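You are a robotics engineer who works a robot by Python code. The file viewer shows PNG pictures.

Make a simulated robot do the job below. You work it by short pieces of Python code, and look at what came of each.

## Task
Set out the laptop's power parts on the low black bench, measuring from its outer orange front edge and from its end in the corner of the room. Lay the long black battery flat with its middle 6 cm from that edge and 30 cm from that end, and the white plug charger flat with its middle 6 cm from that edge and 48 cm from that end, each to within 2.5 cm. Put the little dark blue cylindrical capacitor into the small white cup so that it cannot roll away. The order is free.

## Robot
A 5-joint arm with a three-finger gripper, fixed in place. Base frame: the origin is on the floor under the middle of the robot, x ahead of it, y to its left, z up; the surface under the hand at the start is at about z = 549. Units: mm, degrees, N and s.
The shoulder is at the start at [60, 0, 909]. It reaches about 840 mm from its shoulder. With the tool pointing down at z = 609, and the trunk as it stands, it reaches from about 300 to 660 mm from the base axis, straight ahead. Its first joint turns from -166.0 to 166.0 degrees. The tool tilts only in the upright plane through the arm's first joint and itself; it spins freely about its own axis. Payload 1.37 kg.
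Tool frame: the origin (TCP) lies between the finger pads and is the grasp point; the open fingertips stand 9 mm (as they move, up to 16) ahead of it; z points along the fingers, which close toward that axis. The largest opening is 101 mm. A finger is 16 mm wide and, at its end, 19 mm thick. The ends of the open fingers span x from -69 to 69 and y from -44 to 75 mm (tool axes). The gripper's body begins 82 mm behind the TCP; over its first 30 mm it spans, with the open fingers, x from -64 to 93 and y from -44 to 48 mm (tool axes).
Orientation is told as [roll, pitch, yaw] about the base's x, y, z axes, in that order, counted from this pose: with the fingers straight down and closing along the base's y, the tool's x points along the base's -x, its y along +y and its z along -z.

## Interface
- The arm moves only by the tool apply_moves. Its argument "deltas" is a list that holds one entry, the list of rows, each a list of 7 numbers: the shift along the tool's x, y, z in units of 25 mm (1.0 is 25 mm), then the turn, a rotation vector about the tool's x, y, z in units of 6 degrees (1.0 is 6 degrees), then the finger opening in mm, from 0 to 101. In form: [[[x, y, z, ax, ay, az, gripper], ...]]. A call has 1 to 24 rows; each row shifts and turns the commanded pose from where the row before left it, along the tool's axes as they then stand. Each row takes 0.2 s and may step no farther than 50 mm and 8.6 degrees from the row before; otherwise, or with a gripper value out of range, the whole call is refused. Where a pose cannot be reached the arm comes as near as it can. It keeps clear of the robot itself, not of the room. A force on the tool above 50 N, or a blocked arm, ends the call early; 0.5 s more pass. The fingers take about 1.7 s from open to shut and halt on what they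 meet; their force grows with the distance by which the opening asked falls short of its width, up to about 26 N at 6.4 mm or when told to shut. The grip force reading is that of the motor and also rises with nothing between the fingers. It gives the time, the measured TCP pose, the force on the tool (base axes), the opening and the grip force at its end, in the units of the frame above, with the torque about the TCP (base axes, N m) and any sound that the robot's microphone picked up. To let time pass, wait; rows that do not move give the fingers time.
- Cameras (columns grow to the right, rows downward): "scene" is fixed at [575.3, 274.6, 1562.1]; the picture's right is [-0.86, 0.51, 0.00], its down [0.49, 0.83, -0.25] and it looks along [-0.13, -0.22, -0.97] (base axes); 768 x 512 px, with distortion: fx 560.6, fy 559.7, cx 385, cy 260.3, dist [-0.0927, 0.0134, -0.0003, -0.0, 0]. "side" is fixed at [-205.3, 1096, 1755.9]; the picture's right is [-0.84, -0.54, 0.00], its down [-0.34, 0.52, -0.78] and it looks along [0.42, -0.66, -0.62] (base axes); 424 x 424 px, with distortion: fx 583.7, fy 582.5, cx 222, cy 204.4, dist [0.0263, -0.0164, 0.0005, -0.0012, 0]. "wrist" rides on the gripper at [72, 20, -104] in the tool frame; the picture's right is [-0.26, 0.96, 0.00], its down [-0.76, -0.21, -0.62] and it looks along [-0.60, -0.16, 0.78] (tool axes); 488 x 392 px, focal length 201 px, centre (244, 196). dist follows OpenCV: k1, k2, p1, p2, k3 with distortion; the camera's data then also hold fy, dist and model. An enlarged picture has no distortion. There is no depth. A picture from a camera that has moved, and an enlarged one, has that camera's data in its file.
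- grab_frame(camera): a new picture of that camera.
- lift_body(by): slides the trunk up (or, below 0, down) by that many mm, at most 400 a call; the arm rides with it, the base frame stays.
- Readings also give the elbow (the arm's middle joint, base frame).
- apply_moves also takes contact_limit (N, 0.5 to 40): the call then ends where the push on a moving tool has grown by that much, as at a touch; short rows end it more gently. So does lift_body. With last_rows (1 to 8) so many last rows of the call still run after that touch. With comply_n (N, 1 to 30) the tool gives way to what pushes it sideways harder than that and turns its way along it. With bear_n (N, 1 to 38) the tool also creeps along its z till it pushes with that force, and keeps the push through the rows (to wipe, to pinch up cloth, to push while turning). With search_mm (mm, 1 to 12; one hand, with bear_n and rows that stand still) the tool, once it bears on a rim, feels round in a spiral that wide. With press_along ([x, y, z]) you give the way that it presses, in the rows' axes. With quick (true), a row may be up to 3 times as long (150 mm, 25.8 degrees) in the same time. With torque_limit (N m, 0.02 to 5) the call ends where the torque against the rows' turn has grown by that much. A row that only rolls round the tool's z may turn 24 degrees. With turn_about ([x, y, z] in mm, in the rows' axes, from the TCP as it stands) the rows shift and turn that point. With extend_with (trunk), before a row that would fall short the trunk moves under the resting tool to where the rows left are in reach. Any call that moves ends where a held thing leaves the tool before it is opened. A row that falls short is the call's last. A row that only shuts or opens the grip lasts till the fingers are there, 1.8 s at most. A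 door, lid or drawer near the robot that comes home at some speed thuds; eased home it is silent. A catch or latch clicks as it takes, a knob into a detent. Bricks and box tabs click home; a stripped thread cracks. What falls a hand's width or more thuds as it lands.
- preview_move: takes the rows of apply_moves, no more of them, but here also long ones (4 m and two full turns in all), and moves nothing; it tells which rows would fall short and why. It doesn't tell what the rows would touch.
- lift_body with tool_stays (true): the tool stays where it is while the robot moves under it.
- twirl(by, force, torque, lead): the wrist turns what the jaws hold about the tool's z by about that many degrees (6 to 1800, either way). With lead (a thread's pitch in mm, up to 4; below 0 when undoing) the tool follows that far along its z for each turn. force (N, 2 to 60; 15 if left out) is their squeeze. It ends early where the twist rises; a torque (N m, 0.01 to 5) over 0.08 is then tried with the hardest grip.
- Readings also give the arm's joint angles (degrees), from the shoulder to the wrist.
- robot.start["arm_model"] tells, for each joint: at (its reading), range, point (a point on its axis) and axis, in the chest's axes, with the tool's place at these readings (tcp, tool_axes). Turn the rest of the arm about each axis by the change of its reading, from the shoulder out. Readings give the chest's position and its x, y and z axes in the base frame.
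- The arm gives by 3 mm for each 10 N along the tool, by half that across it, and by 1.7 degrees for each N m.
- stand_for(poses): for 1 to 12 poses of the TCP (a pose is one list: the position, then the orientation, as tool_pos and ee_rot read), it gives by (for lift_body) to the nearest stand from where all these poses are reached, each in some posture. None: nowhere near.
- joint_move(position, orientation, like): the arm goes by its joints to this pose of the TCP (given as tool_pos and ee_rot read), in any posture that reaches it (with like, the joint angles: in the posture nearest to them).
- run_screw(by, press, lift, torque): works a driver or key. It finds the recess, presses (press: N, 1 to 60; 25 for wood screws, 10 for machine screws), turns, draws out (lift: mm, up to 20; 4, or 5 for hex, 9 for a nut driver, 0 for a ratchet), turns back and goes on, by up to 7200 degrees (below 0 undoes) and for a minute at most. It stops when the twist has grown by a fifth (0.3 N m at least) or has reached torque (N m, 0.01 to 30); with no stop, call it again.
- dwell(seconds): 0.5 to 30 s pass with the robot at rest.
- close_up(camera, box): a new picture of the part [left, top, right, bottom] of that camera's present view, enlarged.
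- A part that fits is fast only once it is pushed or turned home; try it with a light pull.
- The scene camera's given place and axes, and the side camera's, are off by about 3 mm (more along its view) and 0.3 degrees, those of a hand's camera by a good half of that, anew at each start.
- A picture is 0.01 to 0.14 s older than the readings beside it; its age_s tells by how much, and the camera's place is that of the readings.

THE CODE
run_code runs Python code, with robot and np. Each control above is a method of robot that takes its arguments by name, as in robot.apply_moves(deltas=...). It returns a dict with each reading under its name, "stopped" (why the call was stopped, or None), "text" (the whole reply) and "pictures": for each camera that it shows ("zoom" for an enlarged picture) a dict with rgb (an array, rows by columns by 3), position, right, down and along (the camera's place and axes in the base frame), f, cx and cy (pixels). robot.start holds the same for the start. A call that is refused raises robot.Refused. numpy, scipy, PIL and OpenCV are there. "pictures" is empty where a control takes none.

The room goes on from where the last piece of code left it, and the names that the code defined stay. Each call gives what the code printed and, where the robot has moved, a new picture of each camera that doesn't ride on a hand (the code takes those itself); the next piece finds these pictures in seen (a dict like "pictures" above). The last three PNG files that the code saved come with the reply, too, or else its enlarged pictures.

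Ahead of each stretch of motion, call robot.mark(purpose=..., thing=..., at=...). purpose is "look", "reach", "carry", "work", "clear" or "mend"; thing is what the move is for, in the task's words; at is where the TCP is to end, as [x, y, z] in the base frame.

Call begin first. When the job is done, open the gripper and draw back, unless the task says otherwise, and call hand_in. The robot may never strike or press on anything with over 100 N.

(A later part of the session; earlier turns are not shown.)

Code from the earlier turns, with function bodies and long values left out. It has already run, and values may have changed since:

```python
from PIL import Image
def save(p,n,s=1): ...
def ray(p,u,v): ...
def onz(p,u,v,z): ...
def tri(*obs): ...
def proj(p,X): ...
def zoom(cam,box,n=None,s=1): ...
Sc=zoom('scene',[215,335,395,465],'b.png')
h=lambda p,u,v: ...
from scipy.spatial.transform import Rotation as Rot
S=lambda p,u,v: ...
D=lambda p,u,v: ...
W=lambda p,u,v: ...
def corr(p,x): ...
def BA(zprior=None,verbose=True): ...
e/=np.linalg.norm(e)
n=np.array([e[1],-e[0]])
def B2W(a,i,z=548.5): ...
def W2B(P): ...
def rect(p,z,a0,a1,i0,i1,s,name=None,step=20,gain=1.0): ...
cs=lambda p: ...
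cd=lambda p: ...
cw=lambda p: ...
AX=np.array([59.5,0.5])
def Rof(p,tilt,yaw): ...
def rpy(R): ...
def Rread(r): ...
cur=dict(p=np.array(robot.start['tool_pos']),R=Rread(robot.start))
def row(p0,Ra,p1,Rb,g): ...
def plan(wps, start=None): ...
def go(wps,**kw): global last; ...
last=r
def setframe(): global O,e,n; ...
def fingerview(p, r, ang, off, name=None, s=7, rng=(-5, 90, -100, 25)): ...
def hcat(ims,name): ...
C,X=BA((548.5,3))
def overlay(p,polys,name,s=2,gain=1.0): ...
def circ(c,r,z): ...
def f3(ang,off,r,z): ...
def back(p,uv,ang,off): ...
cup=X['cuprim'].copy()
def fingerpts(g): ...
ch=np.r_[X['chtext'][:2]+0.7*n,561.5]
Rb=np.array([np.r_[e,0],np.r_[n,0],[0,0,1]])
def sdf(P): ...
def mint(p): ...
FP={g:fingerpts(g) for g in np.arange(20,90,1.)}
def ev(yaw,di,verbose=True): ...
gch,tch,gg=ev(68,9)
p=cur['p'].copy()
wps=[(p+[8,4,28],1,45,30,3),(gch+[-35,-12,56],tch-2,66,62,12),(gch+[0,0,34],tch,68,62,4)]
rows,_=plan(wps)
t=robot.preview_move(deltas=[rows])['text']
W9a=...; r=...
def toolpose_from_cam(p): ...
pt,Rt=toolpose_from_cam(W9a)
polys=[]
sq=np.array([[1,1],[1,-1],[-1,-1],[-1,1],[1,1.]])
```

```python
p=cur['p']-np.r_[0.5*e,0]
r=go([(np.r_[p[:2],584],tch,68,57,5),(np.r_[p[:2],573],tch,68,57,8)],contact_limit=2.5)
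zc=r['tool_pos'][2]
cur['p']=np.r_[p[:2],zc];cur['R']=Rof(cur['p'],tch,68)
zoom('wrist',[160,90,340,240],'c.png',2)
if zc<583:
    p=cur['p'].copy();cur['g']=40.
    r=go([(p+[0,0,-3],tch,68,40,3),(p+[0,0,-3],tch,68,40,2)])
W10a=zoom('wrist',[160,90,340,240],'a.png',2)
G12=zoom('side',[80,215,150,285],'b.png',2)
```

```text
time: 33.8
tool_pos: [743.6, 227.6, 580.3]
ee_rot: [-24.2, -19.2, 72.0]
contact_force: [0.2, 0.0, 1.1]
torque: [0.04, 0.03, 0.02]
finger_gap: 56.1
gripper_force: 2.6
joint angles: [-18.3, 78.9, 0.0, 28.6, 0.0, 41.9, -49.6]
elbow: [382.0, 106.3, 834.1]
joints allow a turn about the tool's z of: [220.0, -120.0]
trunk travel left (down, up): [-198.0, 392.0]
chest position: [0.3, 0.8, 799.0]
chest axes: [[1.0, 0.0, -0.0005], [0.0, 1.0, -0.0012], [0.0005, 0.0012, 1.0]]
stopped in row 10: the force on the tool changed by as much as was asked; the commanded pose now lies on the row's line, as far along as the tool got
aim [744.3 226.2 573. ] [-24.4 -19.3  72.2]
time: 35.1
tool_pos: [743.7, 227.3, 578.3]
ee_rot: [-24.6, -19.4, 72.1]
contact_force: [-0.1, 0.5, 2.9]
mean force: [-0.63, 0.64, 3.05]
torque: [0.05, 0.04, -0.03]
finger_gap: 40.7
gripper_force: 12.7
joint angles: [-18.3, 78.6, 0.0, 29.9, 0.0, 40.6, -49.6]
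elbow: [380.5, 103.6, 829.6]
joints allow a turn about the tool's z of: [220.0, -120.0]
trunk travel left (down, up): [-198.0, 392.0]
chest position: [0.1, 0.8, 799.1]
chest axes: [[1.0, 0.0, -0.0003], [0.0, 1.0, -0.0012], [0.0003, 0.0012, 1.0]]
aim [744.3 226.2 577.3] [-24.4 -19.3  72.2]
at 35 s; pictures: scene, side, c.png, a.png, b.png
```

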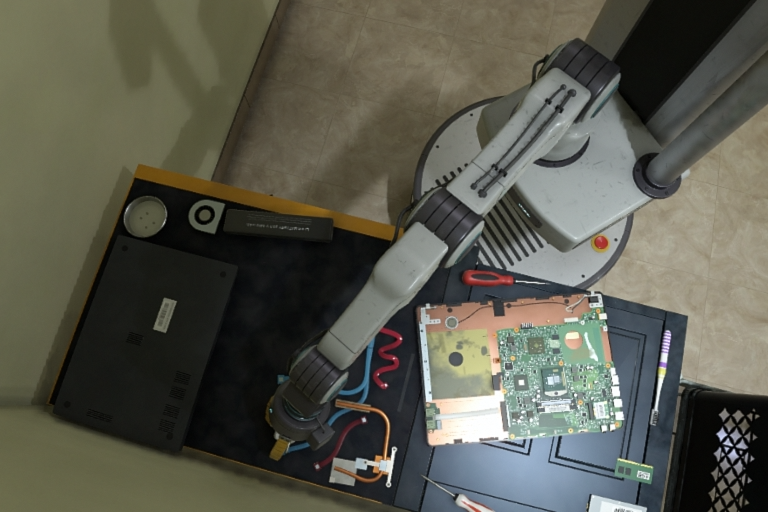

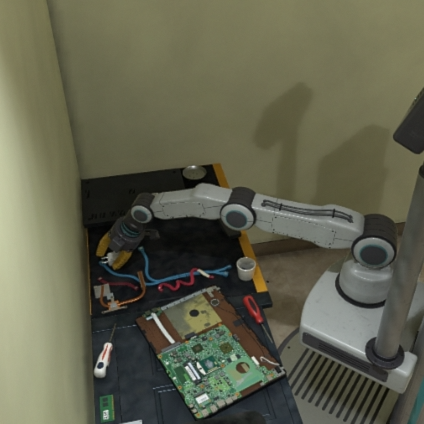

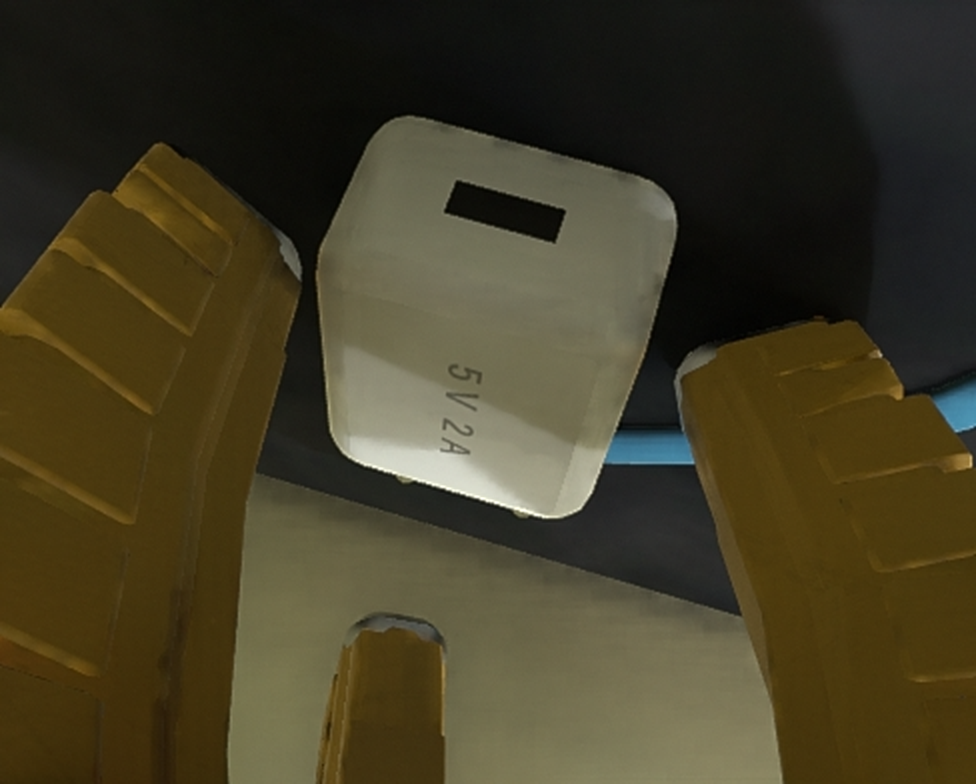

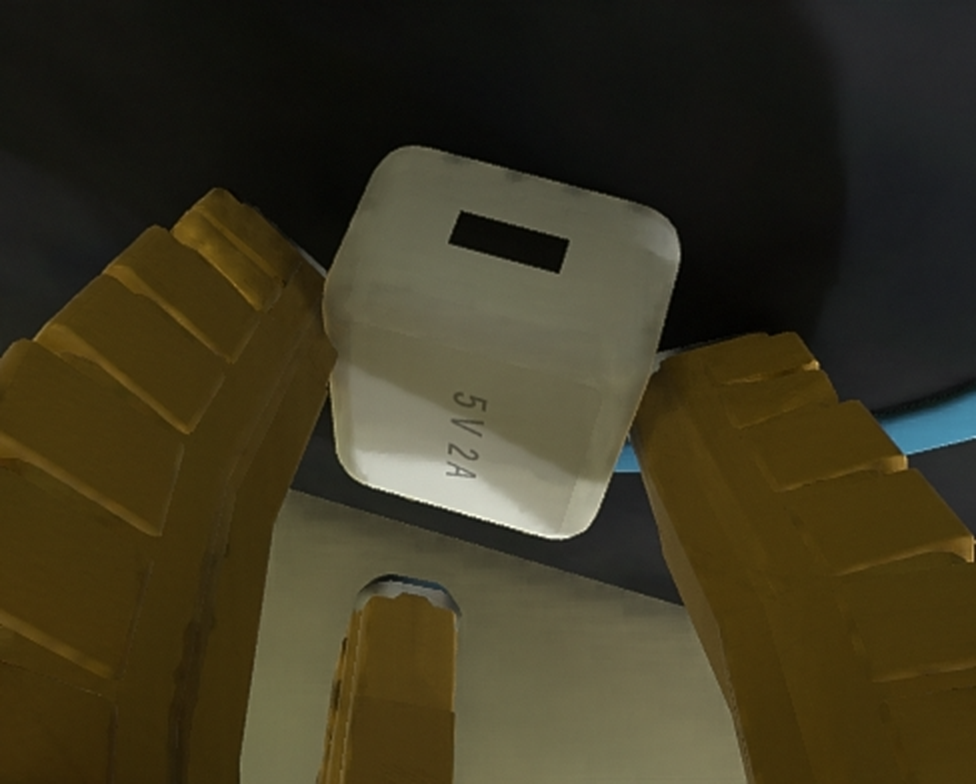

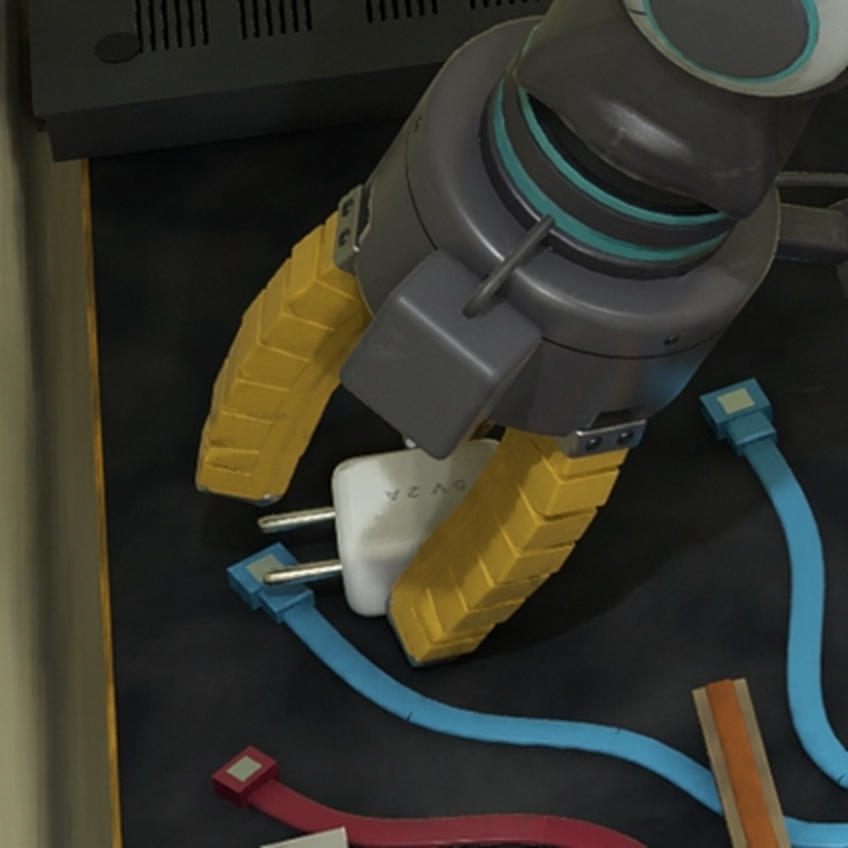

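```python
gp=np.array([743.7,227.0,578.3]);Rg=Rof(gp,tch,68)
inhand=Rg.T@(ch-gp)
az=lambda p:np.degrees(np.arctan2(p[1]-AX[1],p[0]-AX[0]))
tgt=B2W(481,58,561.5);pp=tgt.copy()
for _ in range(5):
    yp=68+az(pp)-az(gp);pp=tgt-Rof(pp,tch,yp)@inhand
print(pp,yp,W2B(pp))
for g in (47.,58.):
    for F in FP[g]:
        Q=F@Rof(pp,tch,yp).T+pp;b=np.array([W2B(q) for q in Q]);print(g,b.min(0).round(0),b.max(0).round(0),Q[:,2].min().round(0))
robot.mark(purpose='carry',thing='white plug charger',at=[float(x) for x in pp])
p=cur['p'].copy()
r=go([(p+[0,0,10],tch,68,40,2),(p+[-8,-4,28],tch,68,40,3)])
W11a=zoom('wrist',[160,90,340,240],'a.png',2)
G13=zoom('side',[80,210,150,280],'b.png',2)
G14=zoom('scene',[200,180,380,300])
rect(cs(G14),567,180,500,-20,160,3.4,'c.png',10,1.6)
```

```text
[472.04656897   5.76858241 578.3       ] 50.41488498669894 [478.68798157  66.88844438]
47.0 [502.  56.] [527.  74.] 553.0
47.0 [447.  23.] [470.  49.] 565.0
47.0 [458.  83.] [479. 107.] 586.0
58.0 [507.  56.] [531.  73.] 551.0
58.0 [443.  19.] [468.  45.] 565.0
58.0 [456.  87.] [478. 112.] 588.0
time: 36.7
tool_pos: [736.0, 221.8, 603.9]
ee_rot: [-24.6, -19.3, 72.1]
contact_force: [-0.1, 0.4, -0.2]
torque: [0.02, 0.02, 0.0]
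finger_gap: 40.0
gripper_force: 11.0
joint angles: [-18.1, 72.0, 0.0, 39.3, 0.0, 37.8, -49.8]
elbow: [376.4, 102.6, 872.1]
joints allow a turn about the tool's z of: [220.0, -120.0]
trunk travel left (down, up): [-198.0, 392.0]
chest position: [0.4, 0.8, 799.1]
chest axes: [[1.0, 0.0, -0.0006], [0.0, 1.0, -0.0013], [0.0006, 0.0013, 1.0]]
aim [736.3 222.2 605.3] [-24.5 -19.2  72.2]
at 37 s; pictures: scene, side, a.png, b.png, c.png
```

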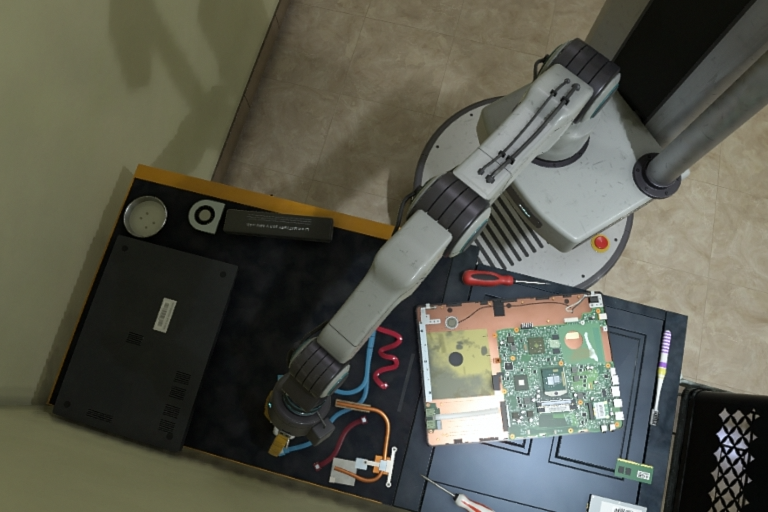

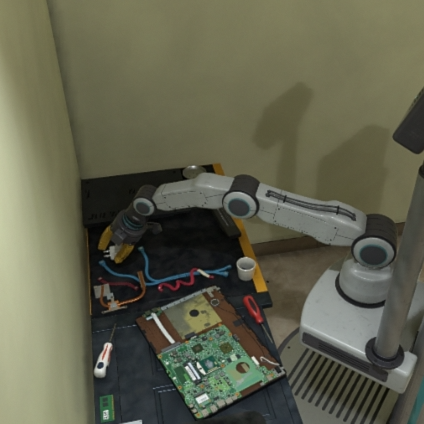

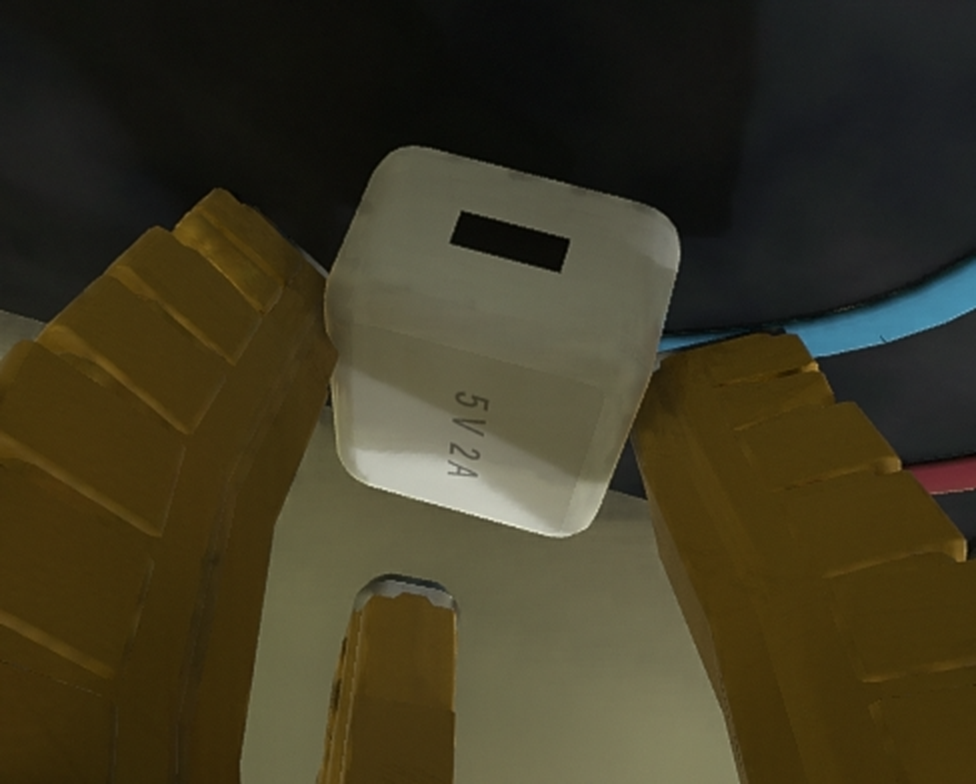

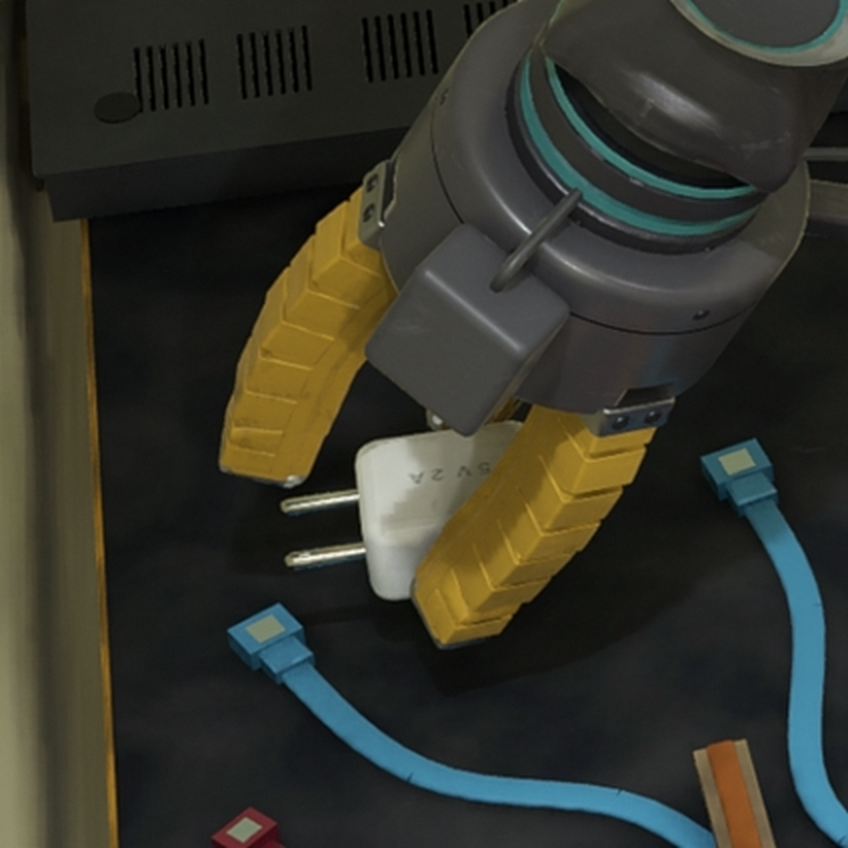

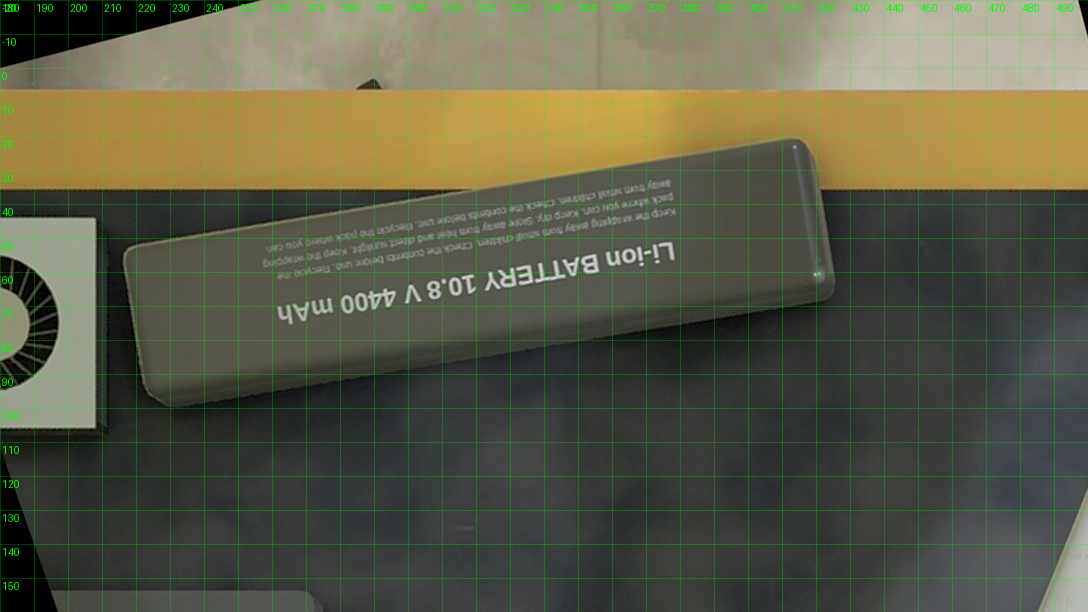

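```python
tgt=B2W(477,58,561.5)
for _ in range(5):
    yp=68+az(pp)-az(gp);pp=tgt-Rof(pp,tch,yp)@inhand
Rp=Rof(pp,tch,yp)
back_=np.array([[x,r_,z] for z,r_ in zip(np.linspace(10,-90,21),np.interp(np.linspace(10,-90,21),[-90,-40,10],[48,55,53])) for x in (-9,0,9)])
Q=back_@Rp.T+pp
d=np.hypot(np.maximum(np.linalg.norm(Q[:,:2]-cup[:2],axis=1)-27,0),np.maximum(Q[:,2]-cup[2],0));print('finger-cup clearance',d.min())
p0=cur['p'].copy();p1=pp+[0,0,12];wps=[]
N=16
for j in range(1,N+1):
    u=j/N;s=u*u*(3-2*u);q=p0+(p1-p0)*s;q[2]=np.interp(u,[0,.2,.7,1],[p0[2],610,606,p1[2]])
    wps.append((q,tch,68+az(q)-az(gp),40,1))
rows,_=plan(wps+[(pp,tch,yp,40,2)])
t=robot.preview_move(deltas=[rows])['text'];print(t)
if t.startswith('every') and d.min()>7:
    r=go(wps)
    if r['stopped'] is None:
        r=go([(pp+[0,0,3],tch,yp,40,2),(pp+[0,0,-5],tch,yp,40,6)],contact_limit=2.0)
    W12a=zoom('wrist',[130,70,390,270],'a.png',2)
    G15=zoom('side',[195,210,275,290],'b.png',2)
```

```text
finger-cup clearance 11.080835429909754
every row is in reach
time: 40.1
tool_pos: [473.5, 4.0, 591.5]
ee_rot: [-24.5, -19.5, 54.2]
contact_force: [-0.1, 0.5, 0.2]
torque: [0.03, 0.01, -0.03]
finger_gap: 40.0
gripper_force: 11.4
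joint angles: [-0.5, 36.4, 0.0, 137.2, 0.0, -24.6, -49.4]
elbow: [289.5, 1.6, 1048.2]
joints allow a turn about the tool's z of: [220.0, -120.0]
trunk travel left (down, up): [-198.0, 392.0]
chest position: [-0.1, 0.3, 799.1]
chest axes: [[1.0, 0.0, 0.0], [0.0, 1.0, -0.0007], [0.0, 0.0007, 1.0]]
aim [474.9   2.9 590.3] [-24.4 -19.3  54.2]
time: 41.7
tool_pos: [473.2, 3.5, 580.0]
ee_rot: [-24.5, -19.4, 54.2]
contact_force: [0.3, -0.5, 0.6]
torque: [0.0, -0.01, 0.02]
finger_gap: 40.0
gripper_force: 11.2
joint angles: [-0.4, 38.7, 0.0, 137.0, 0.0, -26.6, -49.5]
elbow: [298.8, 1.7, 1037.5]
joints allow a turn about the tool's z of: [220.0, -120.0]
trunk travel left (down, up): [-198.0, 392.0]
chest position: [-0.2, 0.3, 799.1]
chest axes: [[1.0, 0.0, 0.0001], [0.0, 1.0, -0.0007], [-0.0001, 0.0007, 1.0]]
stopped in row 5: the force on the tool changed by as much as was asked; the commanded pose now lies on the row's line, as far along as the tool got
aim [474.9   2.9 573.3] [-24.4 -19.3  54.2]
at 42 s; pictures: scene, side, a.png, b.png
```

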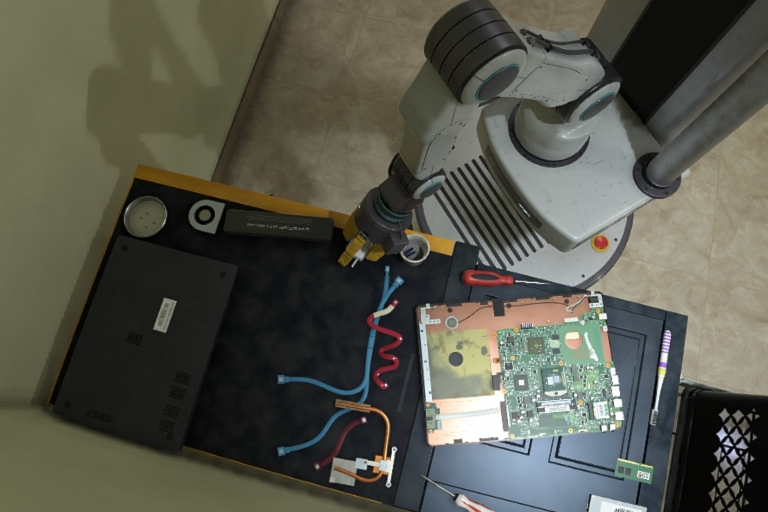

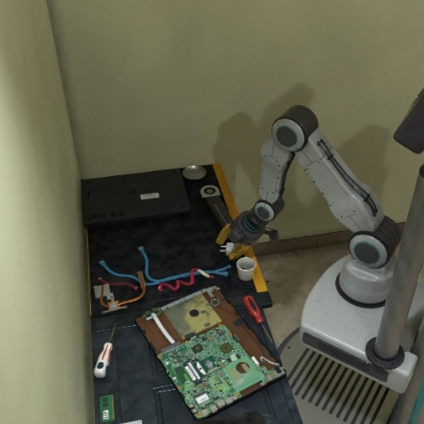

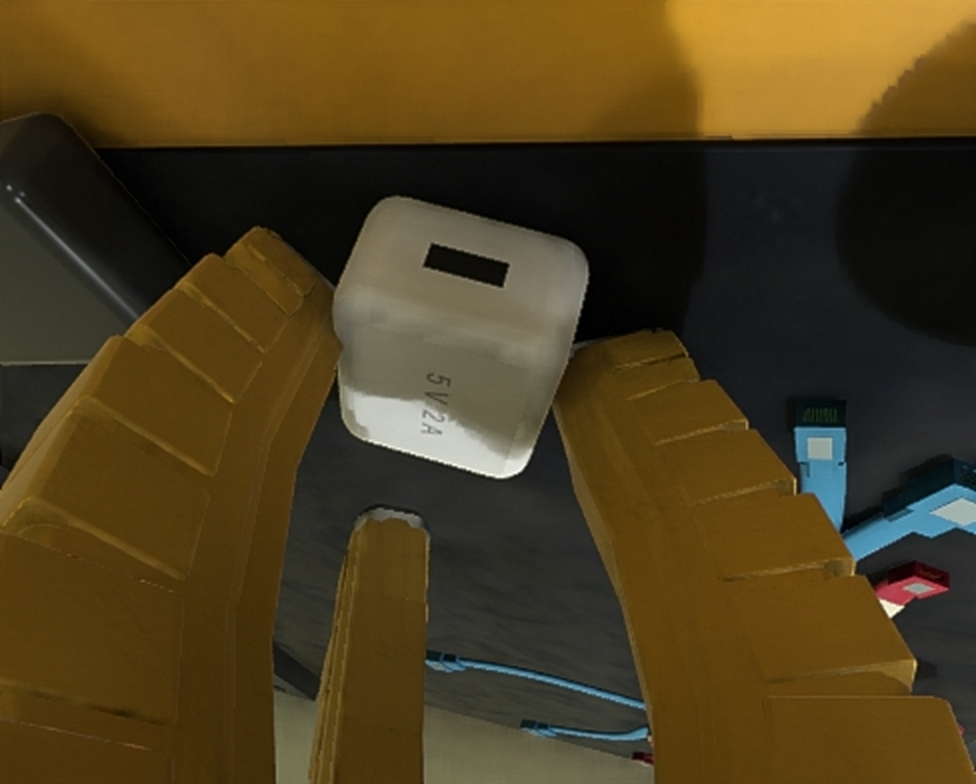

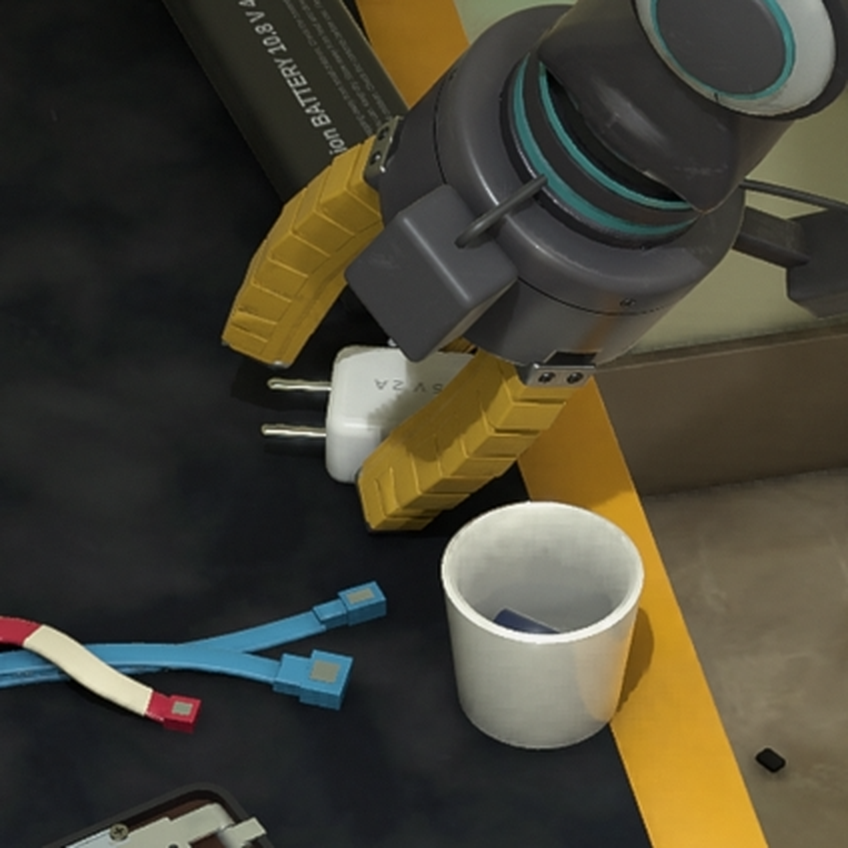

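```python
cur['p']=np.r_[pp[:2],579.5];cur['R']=Rof(cur['p'],tch,yp);p=cur['p'].copy()
endp=np.array([470,-30,730.])
robot.mark(purpose='clear',thing='white plug charger',at=[float(x) for x in endp])
cur['g']=58.
r=go([(p,tch,yp,58,1),(p+[0,0,5],tch,yp,58,1),(p+[0,0,45],tch-1,yp,58,3),(endp,12,yp-4,80,6)])
H1=zoom('scene',[120,130,480,370],'a.png',1.4)
H2=zoom('scene',[315,205,444,291],'b.png',1.4)
rect(cs(H1),562,-20,660,-30,170,1.9,'c.png',20,1.5)
```

```text
time: 45.4
tool_pos: [469.1, -29.0, 727.8]
ee_rot: [-9.2, -7.5, 46.5]
contact_force: [0.0, -0.2, -0.4]
torque: [-0.01, 0.02, -0.01]
finger_gap: 78.7
gripper_force: 1.2
joint angles: [4.2, 18.8, 0.0, 113.2, 0.0, 36.1, -50.1]
elbow: [199.9, -9.6, 1105.8]
joints allow a turn about the tool's z of: [220.0, -120.0]
trunk travel left (down, up): [-198.0, 392.0]
chest position: [-0.2, 0.3, 799.1]
chest axes: [[1.0, 0.0, 0.0001], [0.0, 1.0, -0.0006], [-0.0001, 0.0006, 1.0]]
aim [470. -30. 730.] [-9.3 -7.6 46.6]
at 45 s; pictures: scene, side, a.png, b.png, c.png
```

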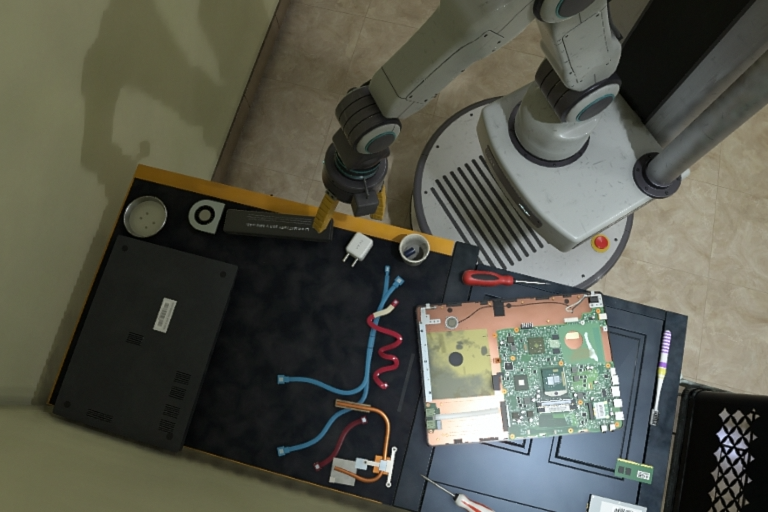

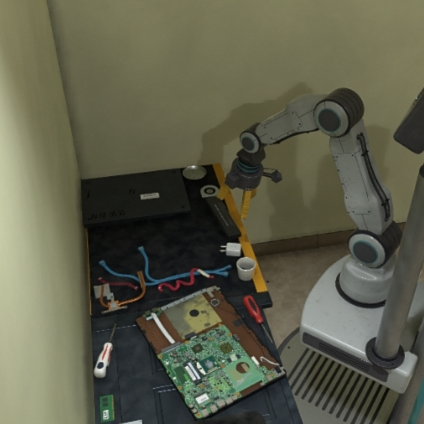

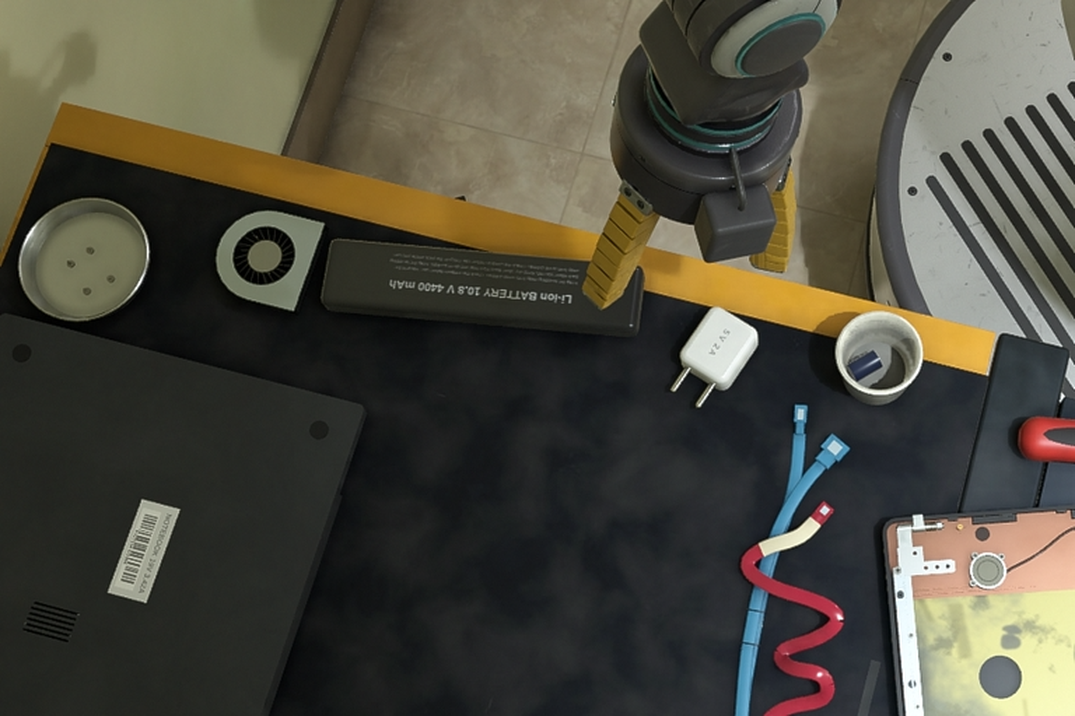

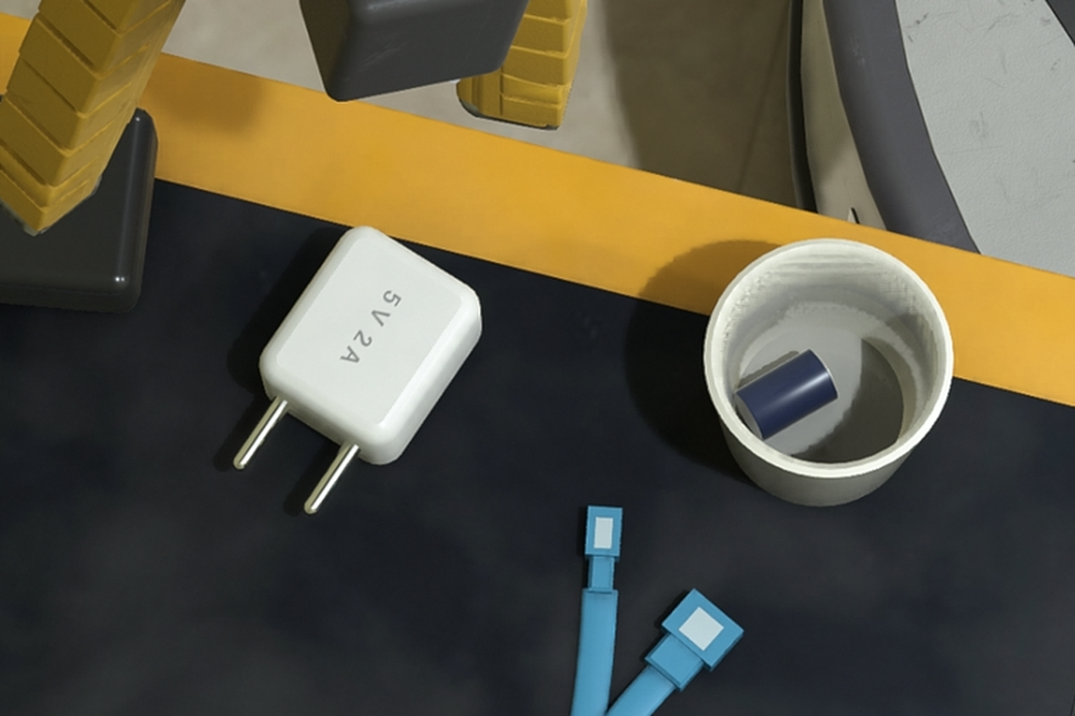

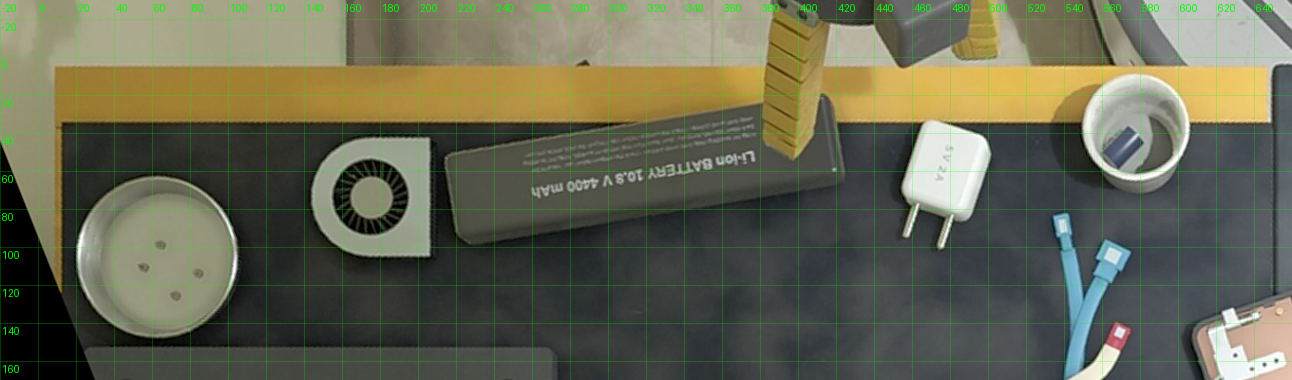

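```python
H3=zoom('side',[160,155,280,275]);W13=robot.grab_frame(camera='wrist')['pictures']['wrist']
ims=[rect(cd(H3),568.5,-20,540,-20,130,2.2,None,20,1.5),rect(cd(H3),546.6,-20,540,-20,130,2.2,None,20,1.5),rect(cw(W13),568.5,-20,540,-20,130,2.2,None,20,1.5),rect(cw(W13),546.6,-20,540,-20,130,2.2,None,20,1.5)]
Image.fromarray(np.vstack([np.asarray(i) for i in ims])).save('a.png')
print('charger',W2B(onz(cs(H2),371/1.4,327/1.4,574)))
```

```text
charger [478.56122513  59.10293862]
at 45 s; pictures: a.png
```

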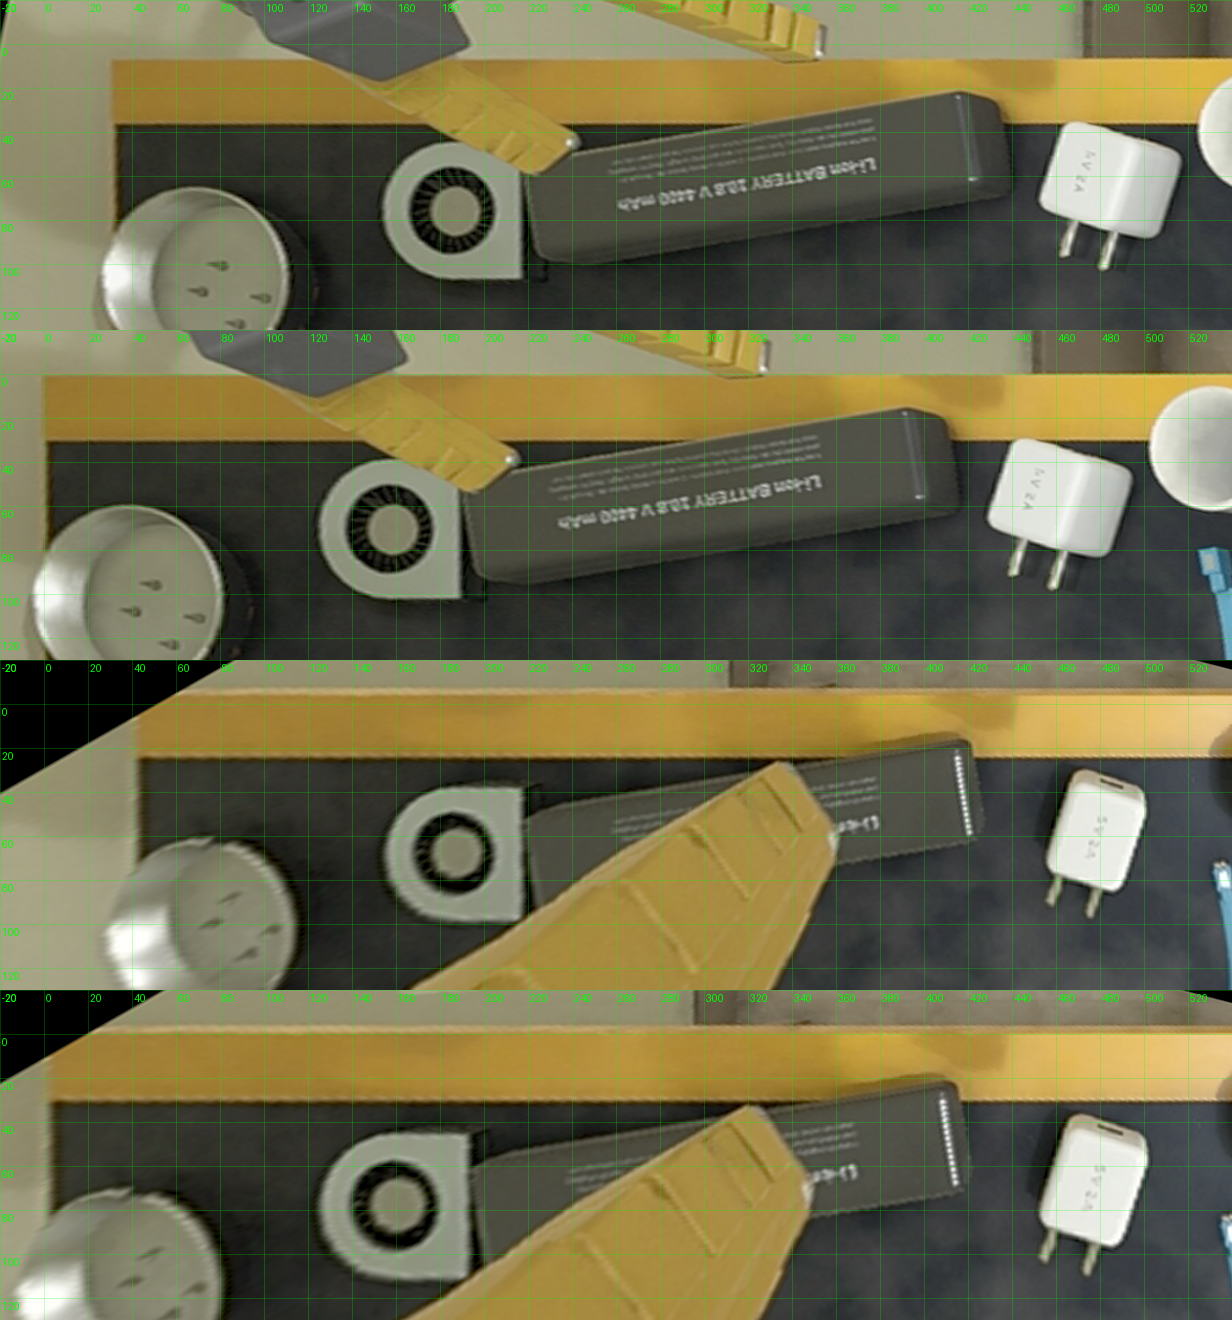

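Request:
hand_in()

```text
Handed in.
```

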